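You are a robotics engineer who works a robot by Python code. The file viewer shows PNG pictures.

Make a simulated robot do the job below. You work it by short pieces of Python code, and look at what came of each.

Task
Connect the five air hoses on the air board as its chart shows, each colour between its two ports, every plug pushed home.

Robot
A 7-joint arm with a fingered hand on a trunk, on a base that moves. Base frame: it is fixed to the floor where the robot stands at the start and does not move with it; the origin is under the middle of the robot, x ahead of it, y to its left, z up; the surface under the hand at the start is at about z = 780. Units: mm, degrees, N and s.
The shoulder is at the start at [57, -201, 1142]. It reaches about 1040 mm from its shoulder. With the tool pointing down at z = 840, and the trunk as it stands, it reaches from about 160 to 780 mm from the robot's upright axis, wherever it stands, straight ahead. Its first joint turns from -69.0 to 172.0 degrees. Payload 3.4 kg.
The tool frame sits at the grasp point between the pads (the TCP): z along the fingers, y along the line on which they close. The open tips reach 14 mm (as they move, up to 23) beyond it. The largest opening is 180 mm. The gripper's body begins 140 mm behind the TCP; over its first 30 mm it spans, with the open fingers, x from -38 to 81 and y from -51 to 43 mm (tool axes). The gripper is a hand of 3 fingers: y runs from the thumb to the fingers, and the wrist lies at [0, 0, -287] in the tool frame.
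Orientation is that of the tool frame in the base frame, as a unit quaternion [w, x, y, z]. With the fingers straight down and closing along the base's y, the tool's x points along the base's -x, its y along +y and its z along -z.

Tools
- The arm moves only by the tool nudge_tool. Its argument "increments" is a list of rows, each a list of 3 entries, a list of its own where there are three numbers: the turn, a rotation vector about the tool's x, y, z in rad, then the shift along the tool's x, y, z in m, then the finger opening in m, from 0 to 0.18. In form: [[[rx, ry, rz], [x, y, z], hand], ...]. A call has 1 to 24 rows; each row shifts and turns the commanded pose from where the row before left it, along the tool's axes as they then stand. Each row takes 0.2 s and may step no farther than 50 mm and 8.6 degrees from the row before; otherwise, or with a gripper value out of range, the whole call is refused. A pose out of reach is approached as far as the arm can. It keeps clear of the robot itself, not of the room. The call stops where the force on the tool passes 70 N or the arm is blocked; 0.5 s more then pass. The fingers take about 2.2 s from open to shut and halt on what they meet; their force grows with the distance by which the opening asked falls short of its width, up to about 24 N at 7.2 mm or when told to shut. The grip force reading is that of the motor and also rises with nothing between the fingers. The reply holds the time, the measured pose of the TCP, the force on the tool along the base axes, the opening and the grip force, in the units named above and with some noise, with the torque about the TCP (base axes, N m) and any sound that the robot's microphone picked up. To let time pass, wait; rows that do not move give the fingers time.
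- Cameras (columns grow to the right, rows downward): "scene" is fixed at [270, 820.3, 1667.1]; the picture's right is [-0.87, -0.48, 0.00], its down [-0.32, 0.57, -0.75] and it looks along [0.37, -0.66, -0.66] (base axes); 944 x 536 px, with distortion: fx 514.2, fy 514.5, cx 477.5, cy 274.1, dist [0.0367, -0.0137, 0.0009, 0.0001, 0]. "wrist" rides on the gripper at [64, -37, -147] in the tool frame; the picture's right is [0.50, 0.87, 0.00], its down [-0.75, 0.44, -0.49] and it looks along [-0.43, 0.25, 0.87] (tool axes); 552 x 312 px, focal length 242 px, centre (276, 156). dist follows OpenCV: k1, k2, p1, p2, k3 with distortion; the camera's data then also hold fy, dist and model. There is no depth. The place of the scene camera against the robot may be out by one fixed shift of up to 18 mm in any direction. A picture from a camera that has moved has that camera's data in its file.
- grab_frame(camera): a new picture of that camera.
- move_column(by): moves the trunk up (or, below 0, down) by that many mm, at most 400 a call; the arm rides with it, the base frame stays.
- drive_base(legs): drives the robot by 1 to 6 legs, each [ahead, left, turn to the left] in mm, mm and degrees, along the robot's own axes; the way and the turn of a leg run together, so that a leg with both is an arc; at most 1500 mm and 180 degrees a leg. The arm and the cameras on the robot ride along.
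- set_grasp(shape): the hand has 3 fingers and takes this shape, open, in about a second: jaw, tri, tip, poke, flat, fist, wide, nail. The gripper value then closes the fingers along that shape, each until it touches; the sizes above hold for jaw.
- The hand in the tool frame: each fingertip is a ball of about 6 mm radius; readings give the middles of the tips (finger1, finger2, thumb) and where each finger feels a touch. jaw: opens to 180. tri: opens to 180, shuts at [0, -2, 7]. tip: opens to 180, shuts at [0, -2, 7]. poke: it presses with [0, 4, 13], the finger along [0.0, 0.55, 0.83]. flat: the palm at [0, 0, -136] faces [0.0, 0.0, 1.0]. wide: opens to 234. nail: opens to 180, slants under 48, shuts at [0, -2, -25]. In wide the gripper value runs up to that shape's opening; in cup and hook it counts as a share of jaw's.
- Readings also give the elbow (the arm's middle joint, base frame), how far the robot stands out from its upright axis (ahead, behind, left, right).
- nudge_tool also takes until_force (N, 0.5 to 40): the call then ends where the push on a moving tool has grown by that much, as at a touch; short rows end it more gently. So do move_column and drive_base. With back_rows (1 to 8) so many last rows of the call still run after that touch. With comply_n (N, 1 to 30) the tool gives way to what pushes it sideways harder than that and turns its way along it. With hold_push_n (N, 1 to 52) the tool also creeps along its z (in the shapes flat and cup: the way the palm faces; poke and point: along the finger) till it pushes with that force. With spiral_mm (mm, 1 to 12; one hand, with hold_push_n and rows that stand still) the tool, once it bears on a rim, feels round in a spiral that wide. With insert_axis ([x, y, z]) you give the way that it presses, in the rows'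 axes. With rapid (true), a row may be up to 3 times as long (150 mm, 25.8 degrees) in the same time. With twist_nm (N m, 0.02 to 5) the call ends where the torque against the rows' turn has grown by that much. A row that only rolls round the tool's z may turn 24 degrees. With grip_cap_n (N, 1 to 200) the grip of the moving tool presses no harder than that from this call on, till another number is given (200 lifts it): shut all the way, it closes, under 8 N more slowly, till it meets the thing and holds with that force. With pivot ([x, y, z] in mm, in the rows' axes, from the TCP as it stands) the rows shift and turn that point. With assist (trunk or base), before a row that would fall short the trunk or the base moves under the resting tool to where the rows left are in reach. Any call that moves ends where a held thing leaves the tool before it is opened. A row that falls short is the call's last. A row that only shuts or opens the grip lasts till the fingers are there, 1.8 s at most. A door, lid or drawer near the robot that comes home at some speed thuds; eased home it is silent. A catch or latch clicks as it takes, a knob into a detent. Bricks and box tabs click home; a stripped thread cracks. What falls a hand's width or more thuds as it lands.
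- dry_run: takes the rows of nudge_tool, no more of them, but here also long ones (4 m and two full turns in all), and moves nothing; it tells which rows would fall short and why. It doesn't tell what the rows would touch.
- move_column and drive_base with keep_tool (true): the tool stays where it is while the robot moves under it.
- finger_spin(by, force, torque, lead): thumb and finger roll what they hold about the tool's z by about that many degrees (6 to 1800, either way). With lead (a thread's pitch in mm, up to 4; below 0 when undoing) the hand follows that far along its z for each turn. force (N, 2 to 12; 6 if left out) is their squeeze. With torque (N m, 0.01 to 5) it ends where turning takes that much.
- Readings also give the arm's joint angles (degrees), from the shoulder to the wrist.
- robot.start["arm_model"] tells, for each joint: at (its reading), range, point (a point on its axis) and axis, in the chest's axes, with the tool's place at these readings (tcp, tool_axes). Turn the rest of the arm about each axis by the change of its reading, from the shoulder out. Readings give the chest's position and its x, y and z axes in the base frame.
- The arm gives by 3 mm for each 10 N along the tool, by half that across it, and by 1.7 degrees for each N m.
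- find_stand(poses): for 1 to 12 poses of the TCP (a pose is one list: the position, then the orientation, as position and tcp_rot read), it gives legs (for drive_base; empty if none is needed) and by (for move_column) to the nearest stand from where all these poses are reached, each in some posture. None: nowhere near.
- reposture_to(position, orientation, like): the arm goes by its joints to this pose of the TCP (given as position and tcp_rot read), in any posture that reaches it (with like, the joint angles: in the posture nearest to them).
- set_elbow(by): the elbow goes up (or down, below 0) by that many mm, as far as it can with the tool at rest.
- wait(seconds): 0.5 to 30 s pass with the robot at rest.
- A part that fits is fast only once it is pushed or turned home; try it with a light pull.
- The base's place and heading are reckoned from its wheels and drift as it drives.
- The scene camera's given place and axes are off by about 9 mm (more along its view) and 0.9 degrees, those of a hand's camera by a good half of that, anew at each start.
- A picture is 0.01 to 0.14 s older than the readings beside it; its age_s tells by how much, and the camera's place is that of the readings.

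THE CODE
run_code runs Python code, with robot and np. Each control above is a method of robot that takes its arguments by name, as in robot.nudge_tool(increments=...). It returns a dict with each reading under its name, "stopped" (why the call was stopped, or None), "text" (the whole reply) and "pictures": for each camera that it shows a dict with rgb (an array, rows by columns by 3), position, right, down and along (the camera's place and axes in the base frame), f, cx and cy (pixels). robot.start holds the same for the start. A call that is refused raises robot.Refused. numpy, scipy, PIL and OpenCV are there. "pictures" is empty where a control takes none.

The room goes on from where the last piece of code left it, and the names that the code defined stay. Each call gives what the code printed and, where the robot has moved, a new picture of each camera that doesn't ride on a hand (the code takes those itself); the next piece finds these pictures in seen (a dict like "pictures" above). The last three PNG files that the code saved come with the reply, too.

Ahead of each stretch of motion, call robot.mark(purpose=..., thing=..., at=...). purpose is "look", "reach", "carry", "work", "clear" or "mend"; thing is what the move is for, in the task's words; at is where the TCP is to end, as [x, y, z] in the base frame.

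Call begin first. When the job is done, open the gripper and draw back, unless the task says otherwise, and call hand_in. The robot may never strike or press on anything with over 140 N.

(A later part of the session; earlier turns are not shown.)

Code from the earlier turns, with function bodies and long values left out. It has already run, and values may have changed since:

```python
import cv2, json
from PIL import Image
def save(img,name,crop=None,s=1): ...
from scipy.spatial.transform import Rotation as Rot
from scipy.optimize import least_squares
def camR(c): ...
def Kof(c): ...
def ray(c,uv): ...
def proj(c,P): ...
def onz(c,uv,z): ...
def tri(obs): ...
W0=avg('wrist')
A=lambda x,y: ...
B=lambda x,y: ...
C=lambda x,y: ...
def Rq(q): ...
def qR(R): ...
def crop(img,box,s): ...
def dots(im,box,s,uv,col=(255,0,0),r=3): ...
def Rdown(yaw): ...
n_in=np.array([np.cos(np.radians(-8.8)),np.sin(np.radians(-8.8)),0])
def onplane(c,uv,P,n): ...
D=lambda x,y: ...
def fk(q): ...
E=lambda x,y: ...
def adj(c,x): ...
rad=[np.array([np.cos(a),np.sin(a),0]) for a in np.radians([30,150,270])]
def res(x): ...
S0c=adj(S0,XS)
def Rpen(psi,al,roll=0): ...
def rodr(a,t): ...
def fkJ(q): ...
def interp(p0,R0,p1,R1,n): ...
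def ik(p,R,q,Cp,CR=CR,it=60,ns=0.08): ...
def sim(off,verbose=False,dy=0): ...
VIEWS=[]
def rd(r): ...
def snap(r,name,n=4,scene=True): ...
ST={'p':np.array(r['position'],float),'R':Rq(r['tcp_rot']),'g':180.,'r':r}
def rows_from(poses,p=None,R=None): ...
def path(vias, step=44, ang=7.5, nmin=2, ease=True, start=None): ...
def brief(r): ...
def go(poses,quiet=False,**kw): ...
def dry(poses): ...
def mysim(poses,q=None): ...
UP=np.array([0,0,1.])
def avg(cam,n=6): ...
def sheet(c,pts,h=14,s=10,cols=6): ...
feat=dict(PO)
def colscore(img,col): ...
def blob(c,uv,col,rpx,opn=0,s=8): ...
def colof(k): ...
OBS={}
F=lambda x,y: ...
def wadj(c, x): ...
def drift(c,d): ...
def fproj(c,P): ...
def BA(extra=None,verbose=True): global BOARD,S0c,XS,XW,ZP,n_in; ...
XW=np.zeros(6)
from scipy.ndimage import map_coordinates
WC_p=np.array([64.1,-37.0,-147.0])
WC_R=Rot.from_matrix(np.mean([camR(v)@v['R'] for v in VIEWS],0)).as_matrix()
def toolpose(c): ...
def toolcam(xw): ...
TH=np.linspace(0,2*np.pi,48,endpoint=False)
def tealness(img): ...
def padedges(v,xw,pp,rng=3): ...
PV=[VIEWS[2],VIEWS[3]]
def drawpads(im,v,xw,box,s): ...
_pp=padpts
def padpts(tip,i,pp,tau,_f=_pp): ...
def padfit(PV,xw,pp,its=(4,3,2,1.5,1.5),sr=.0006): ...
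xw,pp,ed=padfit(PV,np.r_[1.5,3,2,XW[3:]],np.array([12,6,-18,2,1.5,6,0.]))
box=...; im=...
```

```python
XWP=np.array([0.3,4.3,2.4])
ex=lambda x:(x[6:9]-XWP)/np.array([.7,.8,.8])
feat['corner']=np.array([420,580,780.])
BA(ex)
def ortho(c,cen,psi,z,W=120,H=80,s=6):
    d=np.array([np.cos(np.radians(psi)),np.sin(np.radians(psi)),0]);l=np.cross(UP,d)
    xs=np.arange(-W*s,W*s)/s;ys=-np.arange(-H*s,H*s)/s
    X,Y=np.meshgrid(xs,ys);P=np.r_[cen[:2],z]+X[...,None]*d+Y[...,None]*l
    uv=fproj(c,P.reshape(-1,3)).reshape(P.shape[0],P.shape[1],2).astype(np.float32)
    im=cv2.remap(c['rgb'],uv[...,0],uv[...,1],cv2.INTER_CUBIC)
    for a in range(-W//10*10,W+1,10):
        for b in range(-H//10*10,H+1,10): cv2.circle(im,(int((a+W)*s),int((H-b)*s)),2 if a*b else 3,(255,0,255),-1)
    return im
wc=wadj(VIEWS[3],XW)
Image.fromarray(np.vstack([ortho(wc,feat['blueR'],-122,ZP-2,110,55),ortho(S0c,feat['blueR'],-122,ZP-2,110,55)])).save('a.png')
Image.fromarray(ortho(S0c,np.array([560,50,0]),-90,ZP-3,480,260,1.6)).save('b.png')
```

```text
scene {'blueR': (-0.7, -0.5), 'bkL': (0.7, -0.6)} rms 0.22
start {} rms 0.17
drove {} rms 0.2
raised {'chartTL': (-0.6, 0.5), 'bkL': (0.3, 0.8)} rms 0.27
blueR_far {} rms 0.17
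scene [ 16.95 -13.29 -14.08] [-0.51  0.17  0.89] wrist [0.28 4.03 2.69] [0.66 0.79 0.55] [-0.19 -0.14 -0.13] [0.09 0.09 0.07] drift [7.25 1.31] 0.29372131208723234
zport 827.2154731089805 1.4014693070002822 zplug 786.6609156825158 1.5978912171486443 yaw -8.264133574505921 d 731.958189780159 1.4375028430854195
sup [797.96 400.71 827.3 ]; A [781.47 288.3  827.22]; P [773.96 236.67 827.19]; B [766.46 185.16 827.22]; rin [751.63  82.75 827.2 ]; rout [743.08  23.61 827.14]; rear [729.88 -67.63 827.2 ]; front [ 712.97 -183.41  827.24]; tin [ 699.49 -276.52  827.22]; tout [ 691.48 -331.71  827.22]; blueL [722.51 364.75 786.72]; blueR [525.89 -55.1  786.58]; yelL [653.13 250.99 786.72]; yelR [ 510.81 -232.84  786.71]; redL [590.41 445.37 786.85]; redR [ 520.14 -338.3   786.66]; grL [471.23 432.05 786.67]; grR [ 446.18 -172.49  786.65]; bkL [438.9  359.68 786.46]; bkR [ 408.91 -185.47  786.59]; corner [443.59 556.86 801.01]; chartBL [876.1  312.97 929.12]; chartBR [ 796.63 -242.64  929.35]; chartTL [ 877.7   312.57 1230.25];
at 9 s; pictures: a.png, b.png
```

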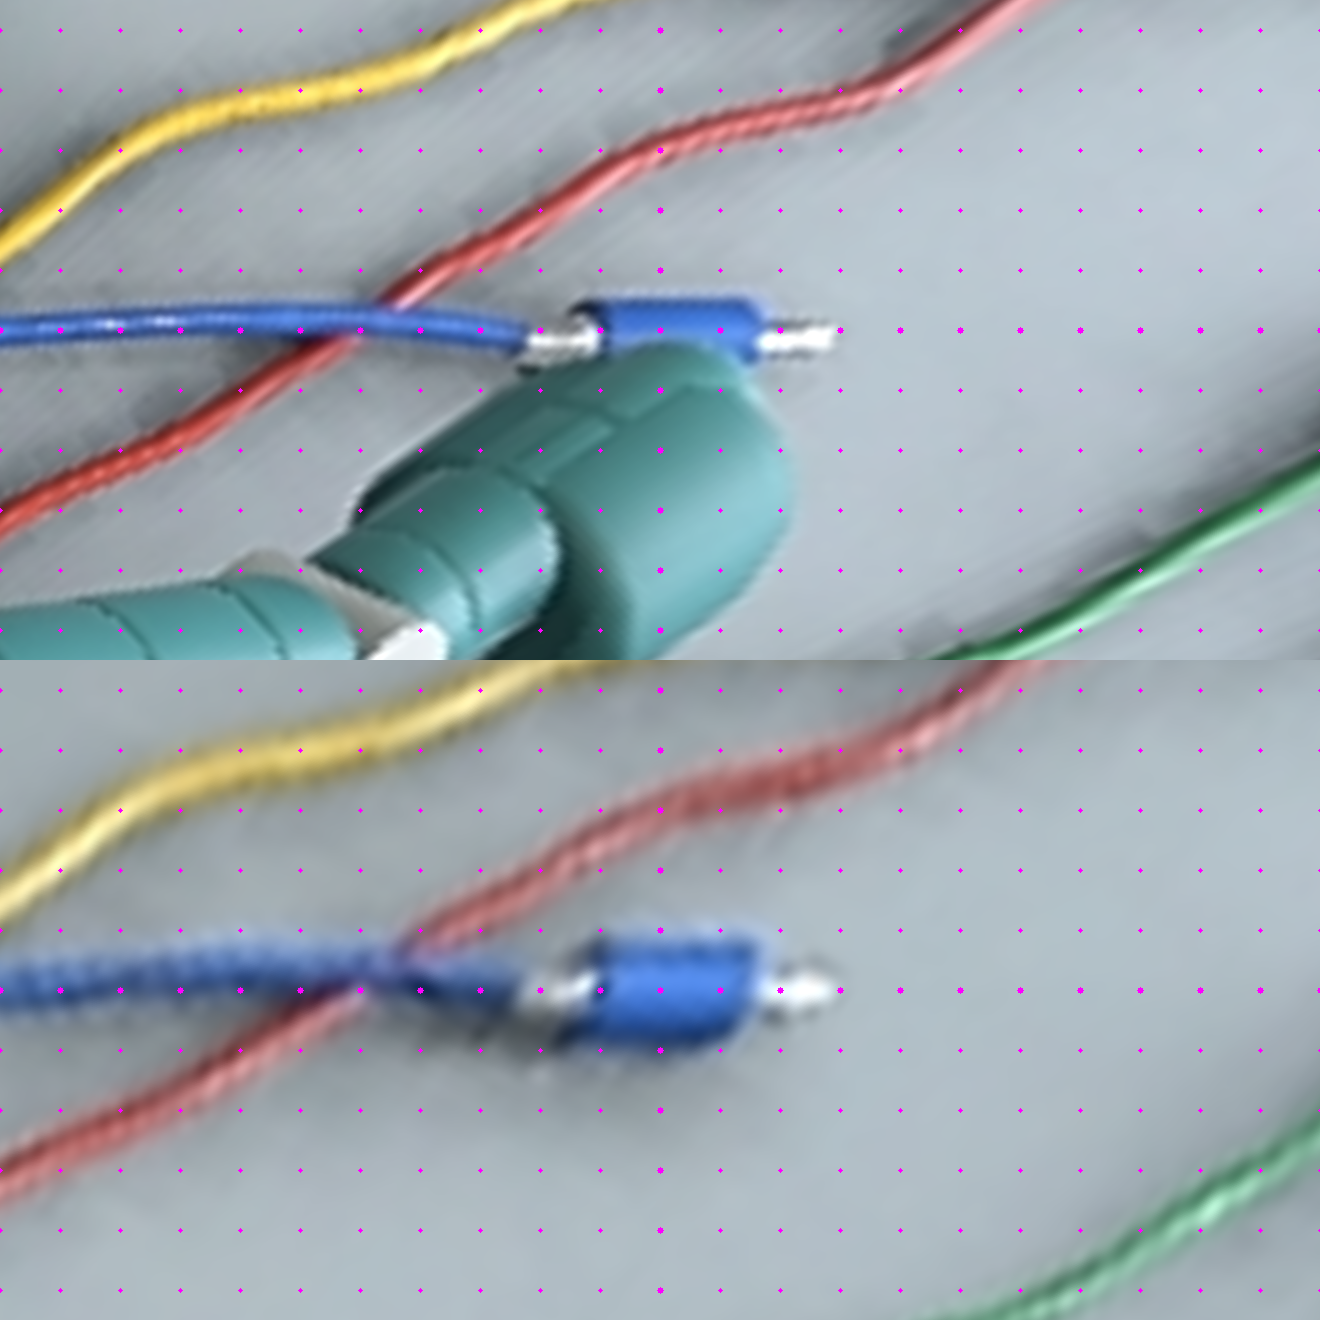

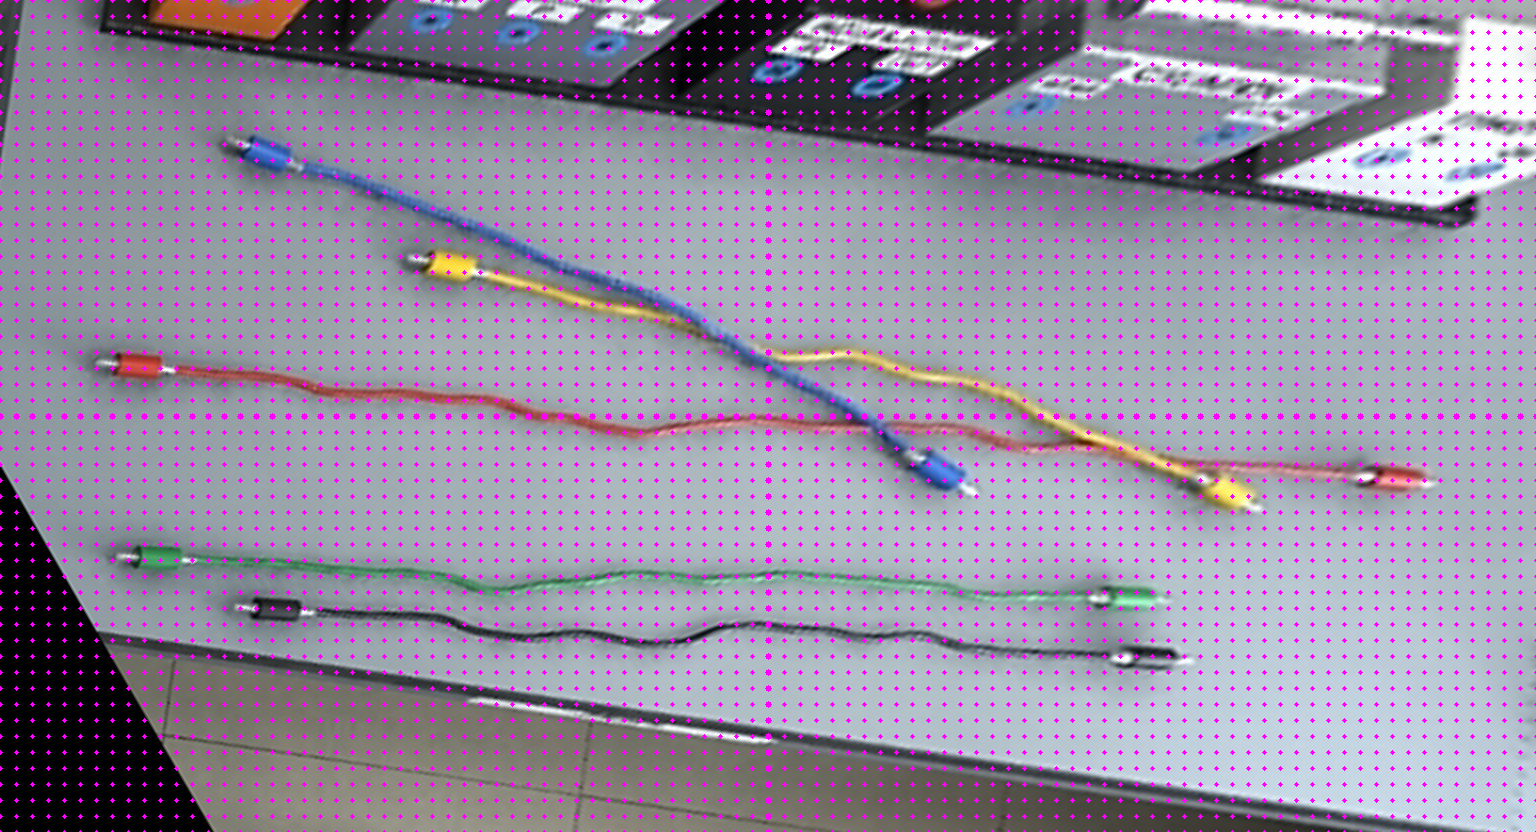

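```python
def sync():
    c=avg('wrist',1);ST['p'],ST['R']=toolpose(c);return ST['p']
def go(poses,quiet=False,**kw):
    for i in range(0,len(poses),24):
        ch=poses[i:i+24]
        r=robot.nudge_tool(increments=rows_from(ch),**kw);ST.update(g=ch[-1][2],r=r);sync()
        dp=ST['p']-ch[-1][0];dr=np.degrees(Rot.from_matrix(ST['R']@ch[-1][1].T).as_rotvec())
        LOG.append((ch[-1],ST['p'].copy(),ST['R'].copy(),rd(r)))
        if not quiet: brief(r);print('    at',ST['p'],'miss',dp,dr)
        if r['stopped']: break
    return r
LOG=[]
def snap(r,name,n=4,scene=True):
    w=avg('wrist',n);w['name']=name;w['p'],w['R']=toolpose(w);w['r']=rd(r)
    if scene: w['S']=avg('scene',n)
    VIEWS.append(w);return w
print(sync())
def dirv(psi): return np.array([np.cos(np.radians(psi)),np.sin(np.radians(psi)),0])
AL=22
c=feat['redR'];psi=-99;Rg=Rpen(psi,AL)
hov=c-Rg[:,2]*62+UP*22
P1=path([(hov,Rg,40)])
dry(P1);dry(path([(hov,Rg,40),(c+UP*10,Rg,24)]));print(hov,mysim(P1))
Ri=Rpen(-8.3,AL)
dry(path([(hov,Rg,40),(c+UP*10,Rg,24),(c+UP*60,Rg,24),(feat['tin']-70*n_in+UP*10,Ri,24),(feat['tin']-20*n_in+UP*10,Ri,24)]))
for k,ps in (('grR',-91),('bkR',-94),('blueR',-122),('yelR',-119)):
    dry(path([(feat[k]+UP*10,Rpen(ps,AL),24)]))
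```

```text
[569.8   41.01 952.87]
10 rows; every row is in reach
fingertips at the last pose, as now bent (base frame): [[497.0, -278.0, 813.0], [559.0, -287.0, 813.0], [525.0, -303.0, 863.0]]
11 rows; every row is in reach
fingertips at the last pose, as now bent (base frame): [[488.0, -335.0, 778.0], [550.0, -344.0, 778.0], [516.0, -360.0, 827.0]]
[ 529.13 -281.52  831.89] (array([  79.,   44., -133.,   77.,   51.,  -96.,  -27.]), np.float64(0.0), array([ 314., -100., 1189.]))
26 rows; every row is in reach
fingertips at the last pose, as now bent (base frame): [[674.0, -305.0, 818.0], [683.0, -244.0, 818.0], [699.0, -277.0, 868.0]]
8 rows; every row is in reach
fingertips at the last pose, as now bent (base frame): [[414.0, -173.0, 778.0], [476.0, -174.0, 778.0], [444.0, -195.0, 827.0]]
9 rows; every row is in reach
fingertips at the last pose, as now bent (base frame): [[377.0, -185.0, 777.0], [438.0, -189.0, 777.0], [406.0, -208.0, 827.0]]
6 rows; every row is in reach
fingertips at the last pose, as now bent (base frame): [[498.0, -40.0, 777.0], [550.0, -73.0, 777.0], [513.0, -74.0, 827.0]]
9 rows; every row is in reach
fingertips at the last pose, as now bent (base frame): [[482.0, -219.0, 778.0], [537.0, -249.0, 778.0], [499.0, -253.0, 827.0]]
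at 9 s; pictures: scene
```

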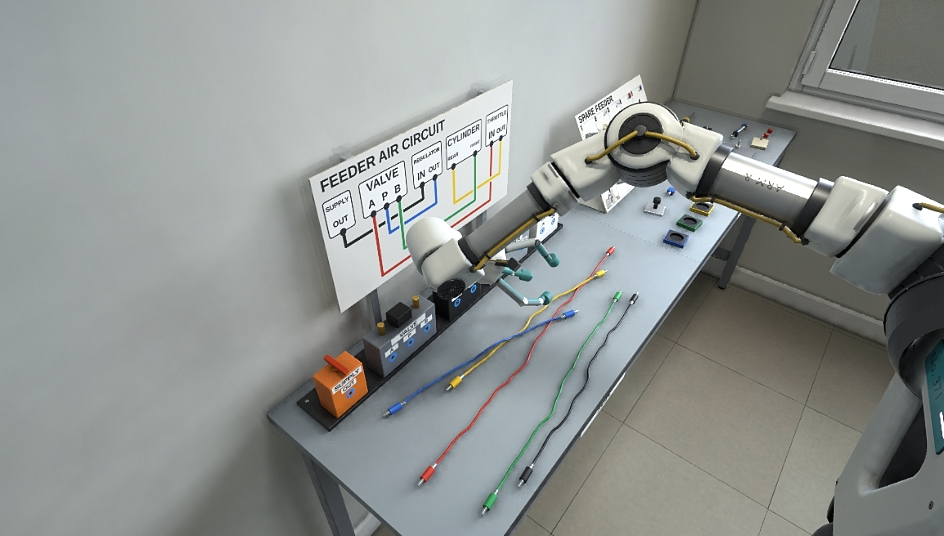

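```python
robot.mark(purpose='reach',thing='red hose, right plug',at=[520,-330,803])
r=go(path([(hov,Rg,36)]))
w=snap(r,'redR_hov')
save(w['rgb'],'a.png',None,2.5)
save(w['rgb'],'b.png',(206,60,346,220),8)
```

```text
t 11.1 stop None p [527.5, -282.1, 834.9] F [0.2, -0.3, -0.6] T [0.02, 0.0, -0.01] w 36.1 gf 0.1 q [78.3, 47.3, -127.5, 79.9, 47.0, -99.9, -28.2] el [302.9, -110.6, 1180.5]
    {'fingertips': [[21.1, 11.5, 6.1], [-20.8, 12.3, 7.3], [-0.4, -23.7, 6.0]], "joints allow a turn about the tool's z of": [250.0, -150.0]}
    at [ 527.72 -282.07  832.78] miss [-1.41 -0.55  0.9 ] [0.05 0.18 0.02]
at 11 s; pictures: scene, a.png, b.png
```

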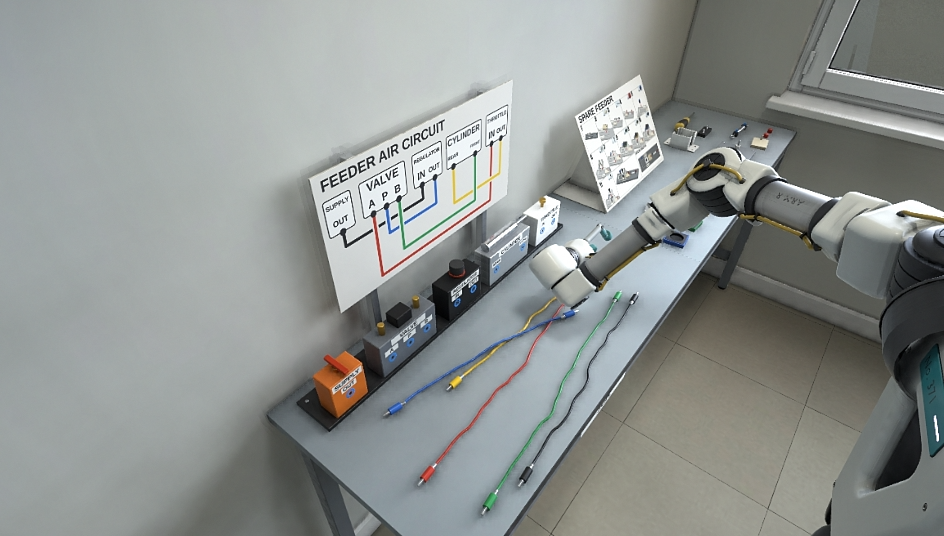

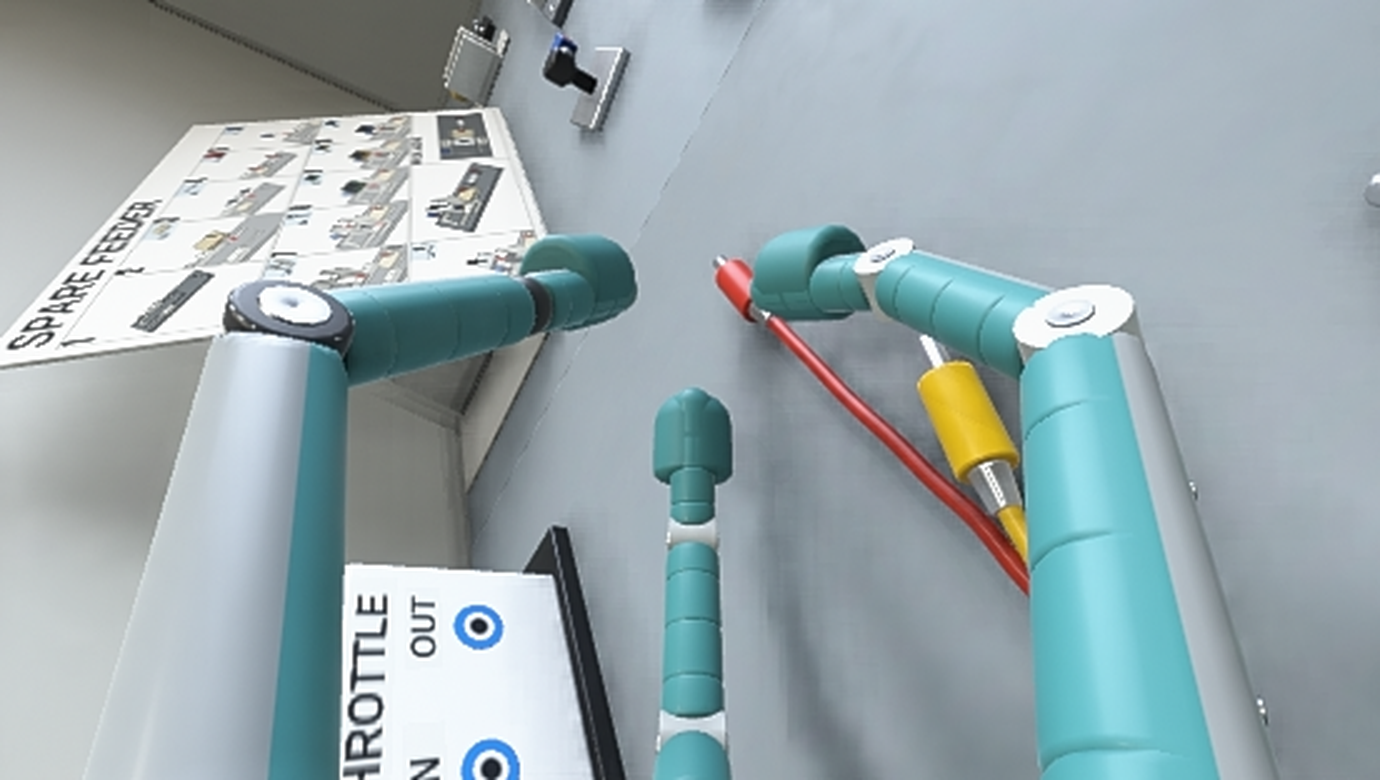

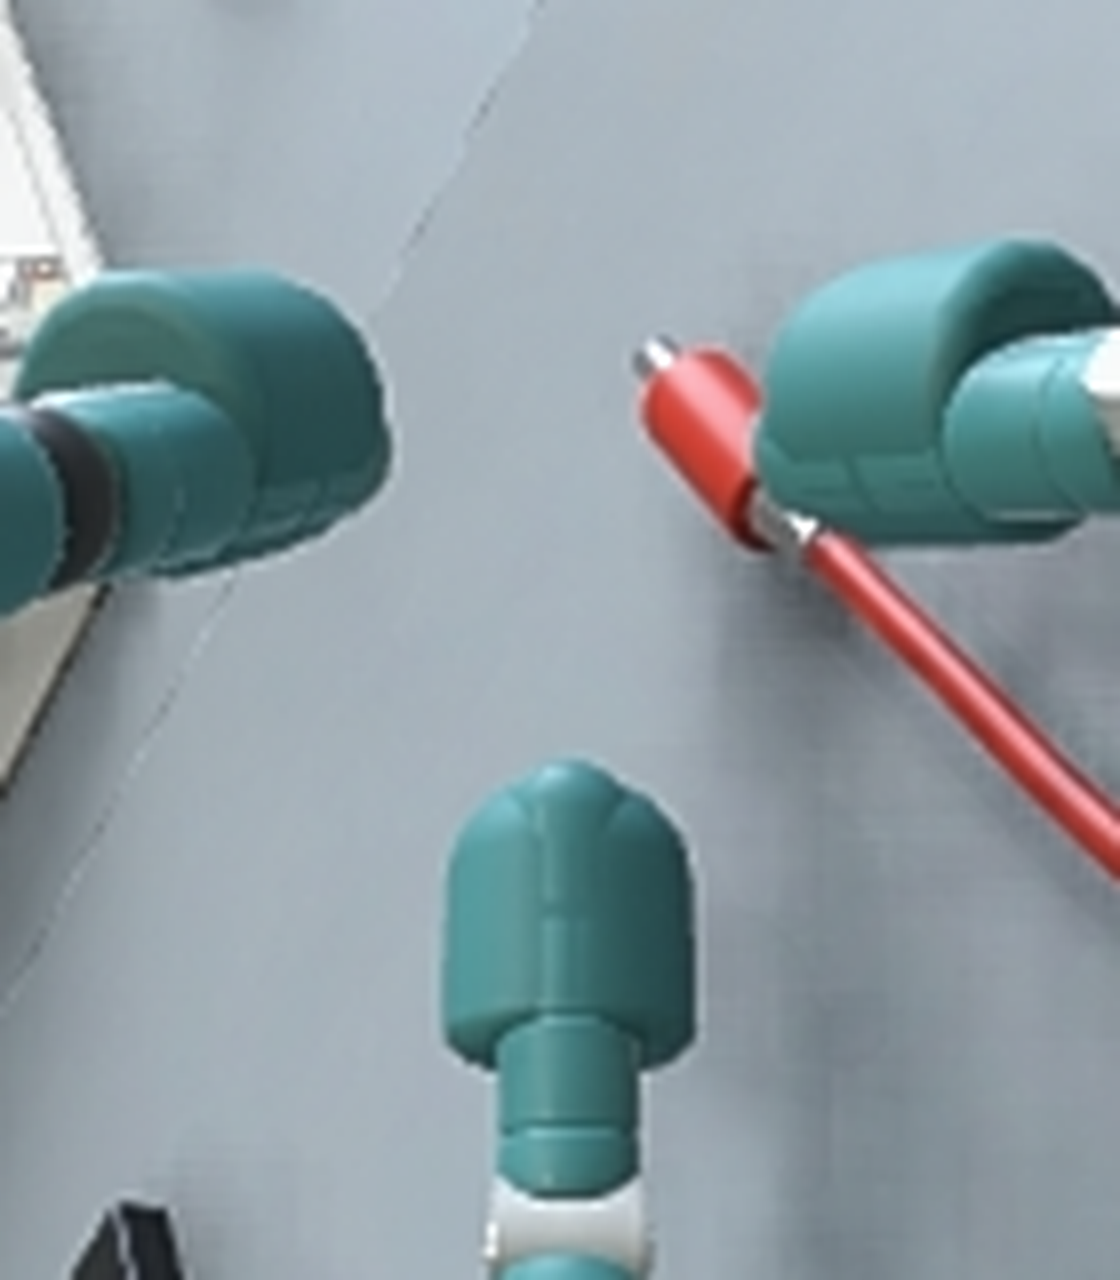

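```python
RB,LB=7.0,25.0
def axv(psi,pit): return np.array([np.cos(np.radians(psi))*np.cos(np.radians(pit)),np.sin(np.radians(psi))*np.cos(np.radians(pit)),np.sin(np.radians(pit))])
def cylpts(c,a,r,s0,s1):
    e1=np.cross(a,[0.01,0.02,1.]);e1/=np.linalg.norm(e1);e2=np.cross(a,e1);ci=(np.outer(np.cos(TH),e1)+np.outer(np.sin(TH),e2))*r
    return np.vstack([c+a*s0+ci,c+a*s1+ci])
def samp(img,q): return np.stack([map_coordinates(img[...,k].astype(float),[q[:,1],q[:,0]],order=3,mode='nearest') for k in range(3)],-1)
def isteal(v): return (min(v[1],v[2]*1.05)-v[0])/(v.max()+10)>.2 and abs(v[1]-v[2])/(v.max()+10)<.2
def hullsamples(uv,ds=.8):
    h=cv2.convexHull(uv.astype(np.float32))[:,0].astype(float);cen=h.mean(0);h2=np.vstack([h,h[:1]]);L=np.r_[0,np.cumsum(np.linalg.norm(np.diff(h2,axis=0),axis=1))];out=[]
    for s in np.arange(0,L[-1],ds):
        k=min(np.searchsorted(L,s,'right')-1,len(h)-1);t=h2[k+1]-h2[k];t/=np.linalg.norm(t)+1e-9;p=h2[k]+t*(s-L[k]);n=np.array([t[1],-t[0]])
        out.append((p,n if n@(p-cen)>0 else -n))
    return out
def bodyedges(c,uv,col,rng,allow_teal=False):
    out=[];u0,v0=np.maximum(uv.min(0).astype(int)-12,0);u1,v1=uv.max(0).astype(int)+12;img=c['rgb'][v0:v1,u0:u1]
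    if min(img.shape[:2])<4: return out
    hs=hullsamples(uv);ts=np.arange(-rng-1.6,rng+1.61,.2)
    Q=np.array([p+np.outer(ts,n) for p,n in hs]);V=samp(img,Q.reshape(-1,2)-[u0,v0]).reshape(len(hs),len(ts),3)
    for (p,n),q,v in zip(hs,Q,V):
        if q.min()<0 or q[:,0].max()>c['rgb'].shape[1]-1 or q[:,1].max()>c['rgb'].shape[0]-1: continue
        sc_=colscore(v,col);th=.55 if col=='bk' else .25
        if sc_[:3].mean()<th or sc_[-3:].mean()>th*.75: continue
        j=np.where(sc_>(sc_[:3].mean()+sc_[-3:].mean())/2)[0][-1];a,b=max(j-7,0),min(j+8,len(ts)-1)
        if isteal(v[a]) or ((isteal(v[b]) or isteal(v[-1])) and not allow_teal): continue
        if v[b].min()>215: continue
        d=v[b]-v[a];f=(v[a:b+1]-v[a])@d/(d@d);k=np.where(f<.5)[0][-1];t=ts[a+k]+.2*(.5-f[k])/(f[k+1]-f[k]+1e-9)
        out.append((n,p+n*t))
    return out
def hulldist(uv,ed):
    h=cv2.convexHull(uv.astype(np.float32),returnPoints=False)[:,0];a=uv[h];t=np.roll(a,-1,0)-a;nn=np.c_[t[:,1],-t[:,0]];nn/=np.linalg.norm(nn,axis=1)[:,None]+1e-9
    nn*=np.sign(((a-a.mean(0))*nn).sum(1))[:,None];q=np.array([e[1] for e in ed])
    return (q@nn.T-(a*nn).sum(1)).max(1)
def fitplug(cams,col,x0,sig,dims=False,rngs=(3,2,1.2,1.),extra=None,allow_teal=False):
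    x=np.r_[x0,RB,LB];xp=x.copy();sg=np.r_[sig,(2,3) if dims else (.01,.01)]
    P=lambda x:cylpts(x[:3],axv(x[3],x[4]),x[5],-x[6]/2,x[6]/2)
    for rng in rngs:
        ed=[bodyedges(c,fproj(c,P(x)),col,rng if 'dist' not in c else min(rng,1.5),allow_teal) for c in cams]
        def res(x): return np.concatenate([hulldist(fproj(c,P(x)),e)/(.5 if 'dist' not in c else 1.2) for c,e in zip(cams,ed) if e]+[(x-xp)/sg]+([extra(x)] if extra else []))
        s=least_squares(res,x,loss='soft_l1',diff_step=None);x=s.x
    sd=np.sqrt(np.diag(np.linalg.inv(s.jac.T@s.jac)))
    print(col,'fit',x,'sd',sd,'n',[len(e) for e in ed],'rms',np.sqrt((s.fun**2).mean()).round(2))
    return x,ed
LN,RN,LF,RF=15.,2.8,10.,3.2
def showplug(c,x,ed=None,h=30,s=12,pts=None):
    u,v=fproj(c,x[:3])[0].round().astype(int);box=(u-h,v-h,u+h,v+h);img=cv2.copyMakeBorder(c['rgb'],200,200,200,200,cv2.BORDER_CONSTANT)
    im=crop(img,tuple(b+200 for b in box),s);a=axv(x[3],x[4]);r_,l_=(x[5],x[6]) if len(x)>5 else (RB,LB)
    for r,s0,s1 in((r_,-l_/2,l_/2),(RN,l_/2,l_/2+LN),(RF,-l_/2-LF,-l_/2)):
        uv=fproj(c,cylpts(x[:3],a,r,s0,s1));cv2.polylines(im,[cv2.convexHull((((uv-box[:2])+.5)*s-.5).astype(np.int32))],True,(255,0,255),1)
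    if ed: dots(im,box,s,[e[1] for e in ed],(0,255,0),2)
    if pts is not None: dots(im,box,s,fproj(c,pts),(255,255,0),3)
    return im
wc=wadj(w,XW);wf=wadj(VIEWS[3],XW)
xy,ed=fitplug([wc,wf,S0c],'yel',np.r_[feat['yelR'],-119,0],[5,5,3,10,3],dims=True,rngs=(5,3,2,1.2,1))
i1=showplug(wc,xy,ed[0],50,7)
RB,LB=xy[5],xy[6]
xr,ed=fitplug([wc,S0c],'red',np.r_[feat['redR'],-99,0],[5,5,2,10,2])
i2=showplug(wc,xr,ed[0],25,14)
Image.fromarray(np.hstack([i1,i2])).save('a.png')
for k in('tout','tin'): print(k,fproj(wc,feat[k]),blob(w,fproj(wc,feat[k])[0],'ring',11))
```

```text
yel fit [ 508.1  -231.7   789.85 -117.21    0.2     6.76   21.31] sd [0.15 0.64 0.99 0.89 2.   0.06 0.21] n [131, 24, 29] rms 0.82
red fit [ 517.46 -336.7   786.87  -96.91    1.96    6.76   21.31] sd [0.37 2.21 1.44 1.22 2.59 0.01 0.01] n [48, 29] rms 0.55
tout [[191.69 252.23]] [190.92 250.32]
tin [[196.59 308.89]] None
at 11 s; pictures: a.png
```

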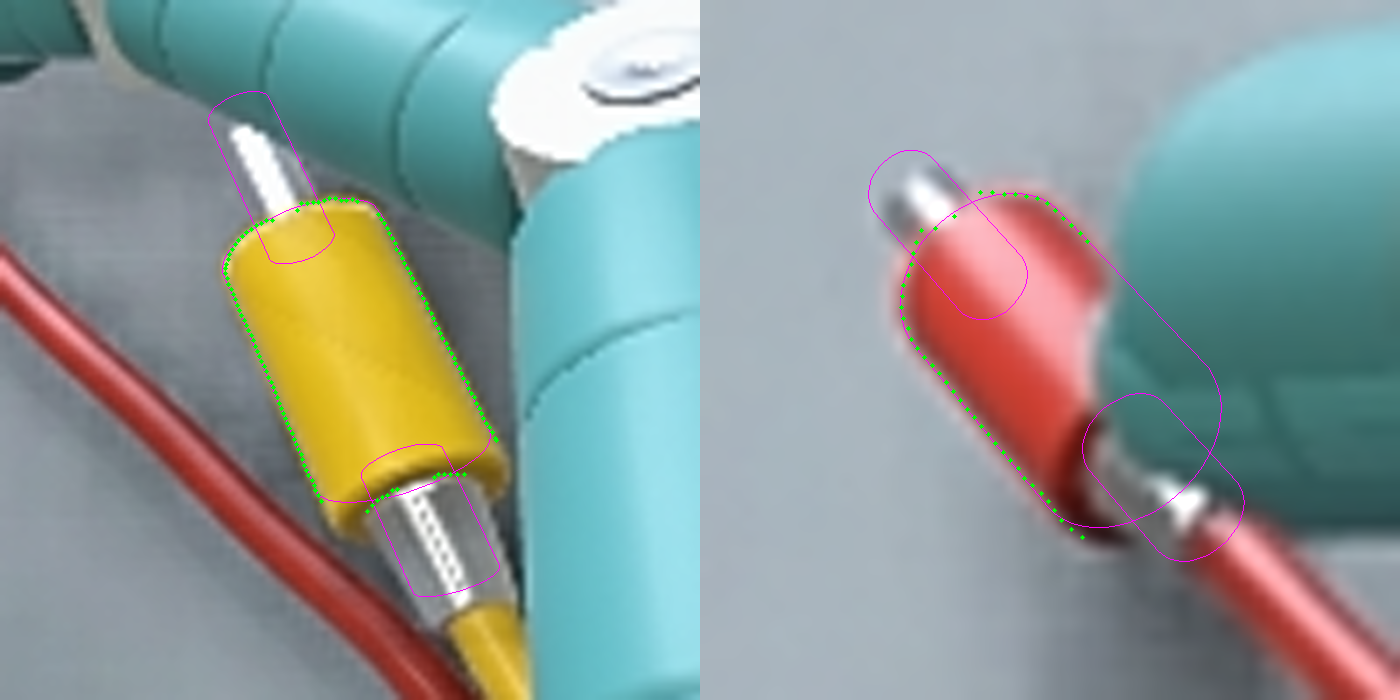

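```python
def bodyedges(c,uv,col,rng,allow_teal=False,excl=()):
    out=[];u0,v0=np.maximum(uv.min(0).astype(int)-14,0);u1,v1=uv.max(0).astype(int)+14;img=c['rgb'][v0:v1,u0:u1]
    if min(img.shape[:2])<4: return out
    hs=hullsamples(uv);ts=np.arange(-rng-2,rng+2.01,.2)
    Q=np.array([p+np.outer(ts,n) for p,n in hs]);V=samp(img,Q.reshape(-1,2)-[u0,v0]).reshape(len(hs),len(ts),3)
    ex_=[cv2.convexHull(e.astype(np.float32)) for e in excl]
    for (p,n),q,v in zip(hs,Q,V):
        if q.min()<0 or q[:,0].max()>c['rgb'].shape[1]-1 or q[:,1].max()>c['rgb'].shape[0]-1: continue
        if any(cv2.pointPolygonTest(e,tuple(map(float,p+n*.5)),True)>-1.2 for e in ex_): continue
        sc_=colscore(v,col);th=.5 if col=='bk' else .22
        if sc_[:6].max()<th or sc_[-3:].mean()>th*.75: continue
        j=np.where(sc_>(sc_[:6].max()+sc_[-3:].mean())/2)[0][-1];a,b=max(j-7,0),min(j+11,len(ts)-1)
        if isteal(v[a]) or ((isteal(v[b]) or isteal(v[-1])) and not allow_teal): continue
        if v[b].min()>225: continue
        d=v[b]-v[a];f=(v[a:b+1]-v[a])@d/(d@d);k=np.where(f<.5)[0][-1];t=ts[a+k]+.2*(.5-f[k])/(f[k+1]-f[k]+1e-9)
        out.append((n,p+n*t))
    return out
def fitplug(cams,col,x0,sig,dims=False,rngs=(3,2,1.2,1.),extra=None,allow_teal=False):
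    x=np.r_[x0[:5],RB,LB];xp=x.copy();sg=np.r_[sig,(2,3) if dims else (.01,.01)]
    P=lambda x:cylpts(x[:3],axv(x[3],x[4]),x[5]-.15,-x[6]/2+.15,x[6]/2-.15)
    for rng in rngs:
        a=axv(x[3],x[4])
        ed=[bodyedges(c,fproj(c,P(x)),col,rng if 'dist' not in c else min(rng,1.2),allow_teal,[fproj(c,cylpts(x[:3],a,RF,-x[6]/2-LF-8,-x[6]/2)),fproj(c,cylpts(x[:3],a,RN,x[6]/2+3,x[6]/2+LN))]) for c in cams]
        def res(x): return np.concatenate([hulldist(fproj(c,P(x)),e)/(.5 if 'dist' not in c else 1.5) for c,e in zip(cams,ed) if e]+[(x-xp)/sg]+([extra(x)] if extra else []))
        s=least_squares(res,x,loss='soft_l1');x=s.x
    sd=np.sqrt(np.diag(np.linalg.inv(s.jac.T@s.jac)))
    print(col,'fit',x,'sd',sd[:5],'n',[len(e) for e in ed],'rms',np.sqrt((s.fun**2).mean()).round(2))
    return x,ed
RB,LB,LN,RN,RF=7.,24.,13.,2.5,3.5
def ringfit(c,P,rad_=9.):
    # centre of a port from the outer edge of its blue ring
    e1=np.cross(UP,n_in);x=np.zeros(3)
    pts=lambda x:P+e1*x[0]+UP*x[1]+(np.outer(np.cos(TH),e1)+np.outer(np.sin(TH),UP))*(rad_+x[2])
    for rng in(3,1.5,1):
        uv=fproj(c,pts(x));ed=[];ts=np.arange(-rng-1,rng+1.6,.2)
        for p,n in hullsamples(uv):
            q=p+np.outer(ts,n)
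            if q.min()<0 or q[:,0].max()>c['rgb'].shape[1]-1 or q[:,1].max()>c['rgb'].shape[0]-1: continue
            u0,v0=np.maximum(q.min(0).astype(int)-4,0);v=samp(c['rgb'][v0:v0+24,u0:u0+24],q-[u0,v0]);s_=colscore(v,'ring');k0=s_.argmax()
            if s_.max()<.45 or s_[-1]>.3 or isteal(v[-1]) or isteal(v[k0]): continue
            d=v[-1]-v[k0];f=(v[k0:]-v[k0])@d/(d@d);k=np.where(f<.5)[0][-1];ed.append((n,p+n*(ts[k0+k]+.2*(.5-f[k])/(f[k+1]-f[k]))))
        if len(ed)<8: return None
        x=least_squares(lambda x:np.r_[hulldist(fproj(c,pts(x)),ed)/.4,x[2]/.5,x[:2]/10],x,loss='soft_l1').x
    return fproj(c,P+e1*x[0]+UP*x[1])[0],x.round(2),len(ed)
o={}
for k in('tout','tin'): q=ringfit(wc,feat[k]);print(k,q);o[k]=q[0]
xy,ed=fitplug([wc],'yel',np.r_[508,-231,787,-117,0],[5,5,.3,10,2],dims=True,rngs=(5,4,3,2,1.2,1));i1=showplug(wc,xy,ed[0],50,7)
o['yelR']=fproj(wc,xy[:3])[0];RB,LB=xy[5],xy[6]
xr,ed=fitplug([wc],'red',np.r_[517.5,-337,787,-97,0],[5,5,.3,10,1]);i2=showplug(wc,xr,ed[0],25,14);o['redR']=fproj(wc,xr[:3])[0]
Image.fromarray(np.hstack([i1,i2])).save('a.png')
OBS['redR_hov']=o;BA(ex)
```

```text
tout (array([191.15, 250.12]), array([-2.48,  0.38,  1.45]), 74)
tin (array([196.04, 307.35]), array([-1.33,  0.38,  1.5 ]), 55)
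yel fit [ 509.31 -231.93  787.01 -114.78   -4.94    7.05   25.92] sd [0.08 0.21 0.3  1.3  2.96] n [119] rms 0.37
red fit [ 517.41 -334.62  786.93  -94.91   -0.51    7.05   25.92] sd [0.12 0.64 0.31 0.62 1.08] n [44] rms 0.3
scene {'blueR': (-0.7, -0.6), 'redR': (0.2, 0.9), 'bkL': (0.7, -0.6)} rms 0.29
start {} rms 0.16
drove {} rms 0.21
raised {'bkL': (0.3, 0.8)} rms 0.27
blueR_far {'yelR': (0.9, -0.3)} rms 0.29
redR_hov {} rms 0.21
scene [ 16.05 -13.3  -14.52] [-0.53  0.04  0.85] wrist [0.18 5.05 2.78] [0.66 0.7  0.49] [-0.15 -0.23 -0.12] [0.08 0.08 0.07] drift [7.12 0.9 ] 0.30176067624020786
zport 827.5217704196532 0.9569693494759431 zplug 786.4853812042844 1.2488763487266366 yaw -8.276240449387616 d 732.849205524424 0.908030292648996
sup [798.88 399.98 827.61]; A [782.34 287.43 827.5 ]; P [774.81 235.79 827.47]; B [767.29 184.27 827.51]; rin [752.43  81.82 827.49]; rout [743.9   22.97 827.43]; rear [730.61 -68.7  827.49]; front [ 713.73 -184.32  827.53]; tin [ 700.22 -277.64  827.61]; tout [ 692.06 -333.54  827.58]; blueL [723.59 363.9  786.54]; blueR [526.6  -55.92 786.39]; yelL [654.07 250.16 786.54]; yelR [ 510.46 -232.08  786.6 ]; redL [591.42 444.71 786.64]; redR [ 518.64 -335.56  786.49]; grL [472.11 431.6  786.48]; grR [ 446.67 -173.45  786.48]; bkL [439.72 359.23 786.28]; bkR [ 409.34 -186.4   786.42]; corner [444.83 555.5  802.9 ]; chartBL [877.03 312.05 929.3 ]; chartBR [ 797.46 -243.59  929.74]; chartTL [ 877.43  312.15 1231.21];
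at 11 s; pictures: a.png
```

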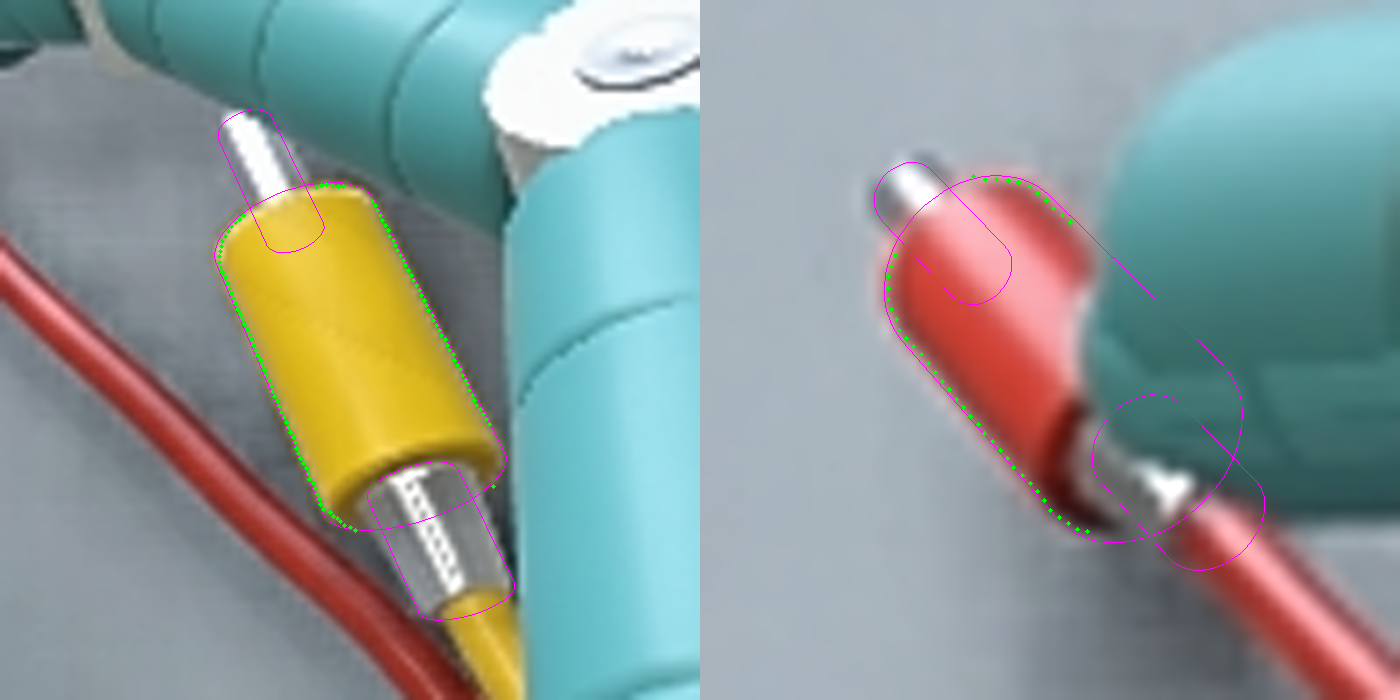

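```python
RB,LB=7.0,25.6
w['tau']=(42,25);PV=[VIEWS[2],VIEWS[3],w]
xw,pp,ed=padfit(PV,XW.copy(),np.array([11.5,5.8,-20,1,1.5,6,0.]),its=(2.5,2,1.5,1.2,1.2),sr=.0008)
box=(195,75,355,205);im=crop(w['rgb'],box,9);drawpads(im,w,xw,np.array(box),9);dots(im,box,9,[q for _,_,q in ed[2]],(255,255,0),2);Image.fromarray(im).save('a.png')
wc=wadj(w,XW)
xr,ed=fitplug([wc],'red',np.r_[517.5,-335,786.6,-96,0],[5,5,.3,10,.5])
```

```text
[131, 138, 131] [0.13 5.77 1.68] [ 0.11 -0.22  0.1 ] [ 11.32   5.92 -21.15   0.24   1.52   5.98  -0.93] [ -5.54 -10.15  34.48  16.37  36.    26.31] 0.97
[131, 131, 131] [0.1  5.88 1.44] [ 0.16 -0.22  0.12] [ 11.38   5.95 -21.32   0.02   1.51   5.98  -1.04] [ -5.42 -10.16  34.88  16.05  36.77  26.22] 0.86
[131, 135, 132] [0.14 5.94 1.39] [ 0.19 -0.23  0.09] [ 11.38   5.98 -21.31   0.12   1.51   5.98  -0.92] [ -5.43 -10.26  35.19  16.48  36.83  27.02] 0.82
[130, 134, 126] [0.15 5.93 1.36] [ 0.19 -0.23  0.09] [ 11.38   5.96 -21.36   0.07   1.51   5.99  -0.87] [ -5.34 -10.21  35.25  16.58  37.04  27.16] 0.77
[129, 134, 126] [0.16 5.93 1.34] [ 0.18 -0.23  0.09] [ 11.38   5.97 -21.37   0.06   1.51   5.99  -0.88] [ -5.35 -10.21  35.27  16.56  37.1   27.2 ] 0.77
red fit [ 518.49 -335.43  786.57  -95.42   -0.05    7.     25.6 ] sd [0.11 0.6  0.3  0.57 0.5 ] n [43] rms 0.22
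at 11 s; pictures: a.png
```

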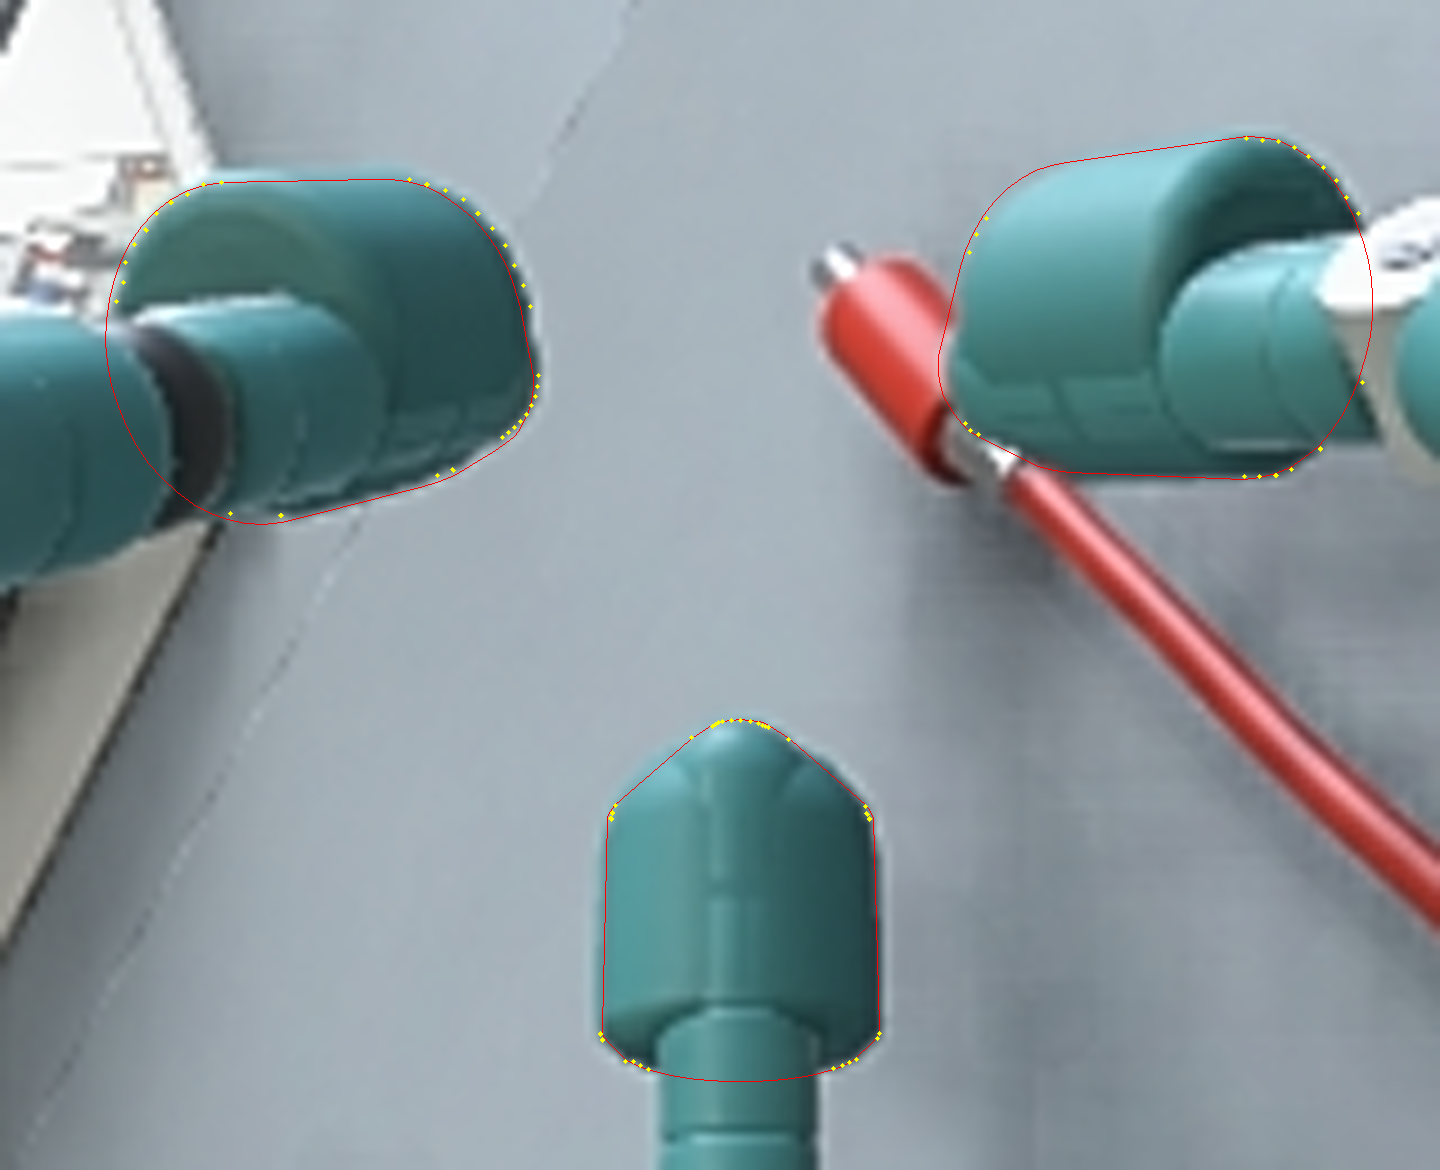

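```python
pp=np.array([11.5,5.9,-20.6,0.8,1.2,6.,-0.1])
def dense(tip,i,tau):
    Rb,ob,z0,z1,ch,rn,zn=pp;e0=rad[i];Z0=np.array([0,0,1.]);t=np.cross(Z0,e0);ta=np.radians(tau)
    e=np.cos(ta)*e0+np.sin(ta)*Z0;Z=np.cos(ta)*Z0-np.sin(ta)*e0;th=np.linspace(0,2*np.pi,180,endpoint=False)
    circ=np.outer(np.cos(th),e)+np.outer(np.sin(th),t);P=[]
    for rr,z in[(Rb-ch,z0),(Rb-ch,z1),(Rb-ch*.3,z1-ch*.3),(Rb-3,z1),(Rb-5,z1)]+[(Rb,z) for z in np.linspace(z0+ch,z1-ch,20)]: P.append(tip+e*ob+circ*rr+Z*z)
    Bl=[tip+circ*rn*np.cos(a)+Z*(zn+rn*np.sin(a)) for a in np.radians(np.arange(0,90,4))]
    return np.vstack(P),np.vstack(Bl)
def geom(al,lift=0.):
    R=Rpen(0,al)
    for r_ in np.arange(22,6,-.1):
        S,Bl=dense(rad[0]*r_+[0,0,7],0,39);S=S@R.T;Bl=Bl@R.T;low=S[:,2].min();zc=low+7-lift
        dS=np.hypot(S[:,1],S[:,2]-zc);dB=np.hypot(Bl[:,1],Bl[:,2]-zc)
        if min(dS.min(),dB.min())<7: break
    cp=S[dS.argmin()];T=np.vstack(dense(rad[2]*6+[0,0,7],2,40))@R.T;T2=np.vstack(dense(rad[2]*(r_-3.6)+[0,0,7],2,38))@R.T
    print(f'al {al} lift {lift}: w {2*r_-12:.1f} TCP over table {-low+lift:.1f} contact fwd of TCP {cp[0]:.1f} angle {np.degrees(np.arcsin((cp[2]-zc)/7)):.0f} ballgap {dB.min()-7:.1f} front from contact {T[:,0].max()-cp[0]:.1f}/{T2[:,0].max()-cp[0]:.1f} thumb gap {T[:,2].min()-zc-7:.1f} low at',S[S[:,2].argmin()])
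for al in(12,15,18,20,22,25,30,35): geom(al)
geom(22,2.5)
```

```text
al 12 lift 0.0: w 14.6 TCP over table 25.2 contact fwd of TCP 4.1 angle 19 ballgap 2.4 front from contact 17.7/18.1 thumb gap 9.7 low at [ -5.89 -25.29 -25.19]
al 15 lift 0.0: w 15.0 TCP over table 24.9 contact fwd of TCP 3.1 angle 17 ballgap 2.2 front from contact 19.4/20.1 thumb gap 9.0 low at [ -7.23 -25.46 -24.94]
al 18 lift 0.0: w 15.4 TCP over table 24.6 contact fwd of TCP 2.2 angle 16 ballgap 1.9 front from contact 21.0/22.0 thumb gap 8.3 low at [ -8.34 -25.97 -24.63]
al 20 lift 0.0: w 15.6 TCP over table 24.4 contact fwd of TCP 1.6 angle 13 ballgap 1.7 front from contact 22.0/23.1 thumb gap 7.7 low at [ -8.99 -26.39 -24.38]
al 22 lift 0.0: w 15.8 TCP over table 24.1 contact fwd of TCP 1.0 angle 13 ballgap 1.5 front from contact 23.0/24.3 thumb gap 7.1 low at [ -9.85 -26.48 -24.09]
al 25 lift 0.0: w 15.8 TCP over table 24.4 contact fwd of TCP 0.2 angle 15 ballgap 1.6 front from contact 24.3/25.9 thumb gap 6.9 low at [  5.03 -16.46 -24.38]
al 30 lift 0.0: w 15.4 TCP over table 24.6 contact fwd of TCP -1.1 angle 15 ballgap 1.5 front from contact 26.4/28.2 thumb gap 6.4 low at [  3.15 -16.62 -24.65]
al 35 lift 0.0: w 15.2 TCP over table 24.8 contact fwd of TCP -2.5 angle 15 ballgap 1.4 front from contact 28.4/30.5 thumb gap 5.8 low at [  1.46 -17.21 -24.81]
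al 22 lift 2.5: w 14.2 TCP over table 26.2 contact fwd of TCP 1.4 angle 22 ballgap 2.5 front from contact 22.6/23.6 thumb gap 9.3 low at [ -9.7  -25.79 -23.72]
at 11 s; pictures: none, as the robot has not moved
```

```python
AL=19;ZT=779.7
c=xr[:3].copy();psi=-96;Rg=Rpen(psi,AL);d=dirv(psi)
SG=-10.4
pre=np.r_[(c+d*SG)[:2],ZT+33]
r=go(path([(pre,Rg,25)],step=20))
w=snap(r,'redR_pre');wc=wadj(w,XW)
xr2,ed=fitplug([wadj(VIEWS[-2],XW),wc],'red',xr,[5,5,2,10,.5])
w['tau']=(38,32)
box=(215,100,335,210);im=crop(w['rgb'],box,8);drawpads(im,w,XW,np.array(box),8)
Image.fromarray(im).save('a.png');Image.fromarray(showplug(wc,xr2,ed[1],35,12)).save('b.png')
```

```text
t 13.1 stop None p [521.7, -324.3, 811.1] F [-0.6, 0.2, 0.3] T [0.02, 0.0, 0.0] w 24.3 gf 0.0 q [72.4, 48.6, -126.3, 74.5, 39.8, -95.7, -29.4] el [284.8, -118.1, 1156.6]
    {'fingertips': [[16.5, 8.5, 7.3], [-16.2, 8.5, 6.6], [-0.1, -19.0, 6.8]], "joints allow a turn about the tool's z of": [220.0, -150.0]}
    at [ 521.22 -322.16  810.44] miss [ 1.65  2.93 -2.26] [-0.15 -0.15  0.01]
red fit [ 519.31 -338.15  783.64  -96.3     0.18    7.     25.6 ] sd [0.2  0.79 0.49 0.48 0.54] n [42, 55] rms 0.67
at 13 s; pictures: scene, a.png, b.png
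```

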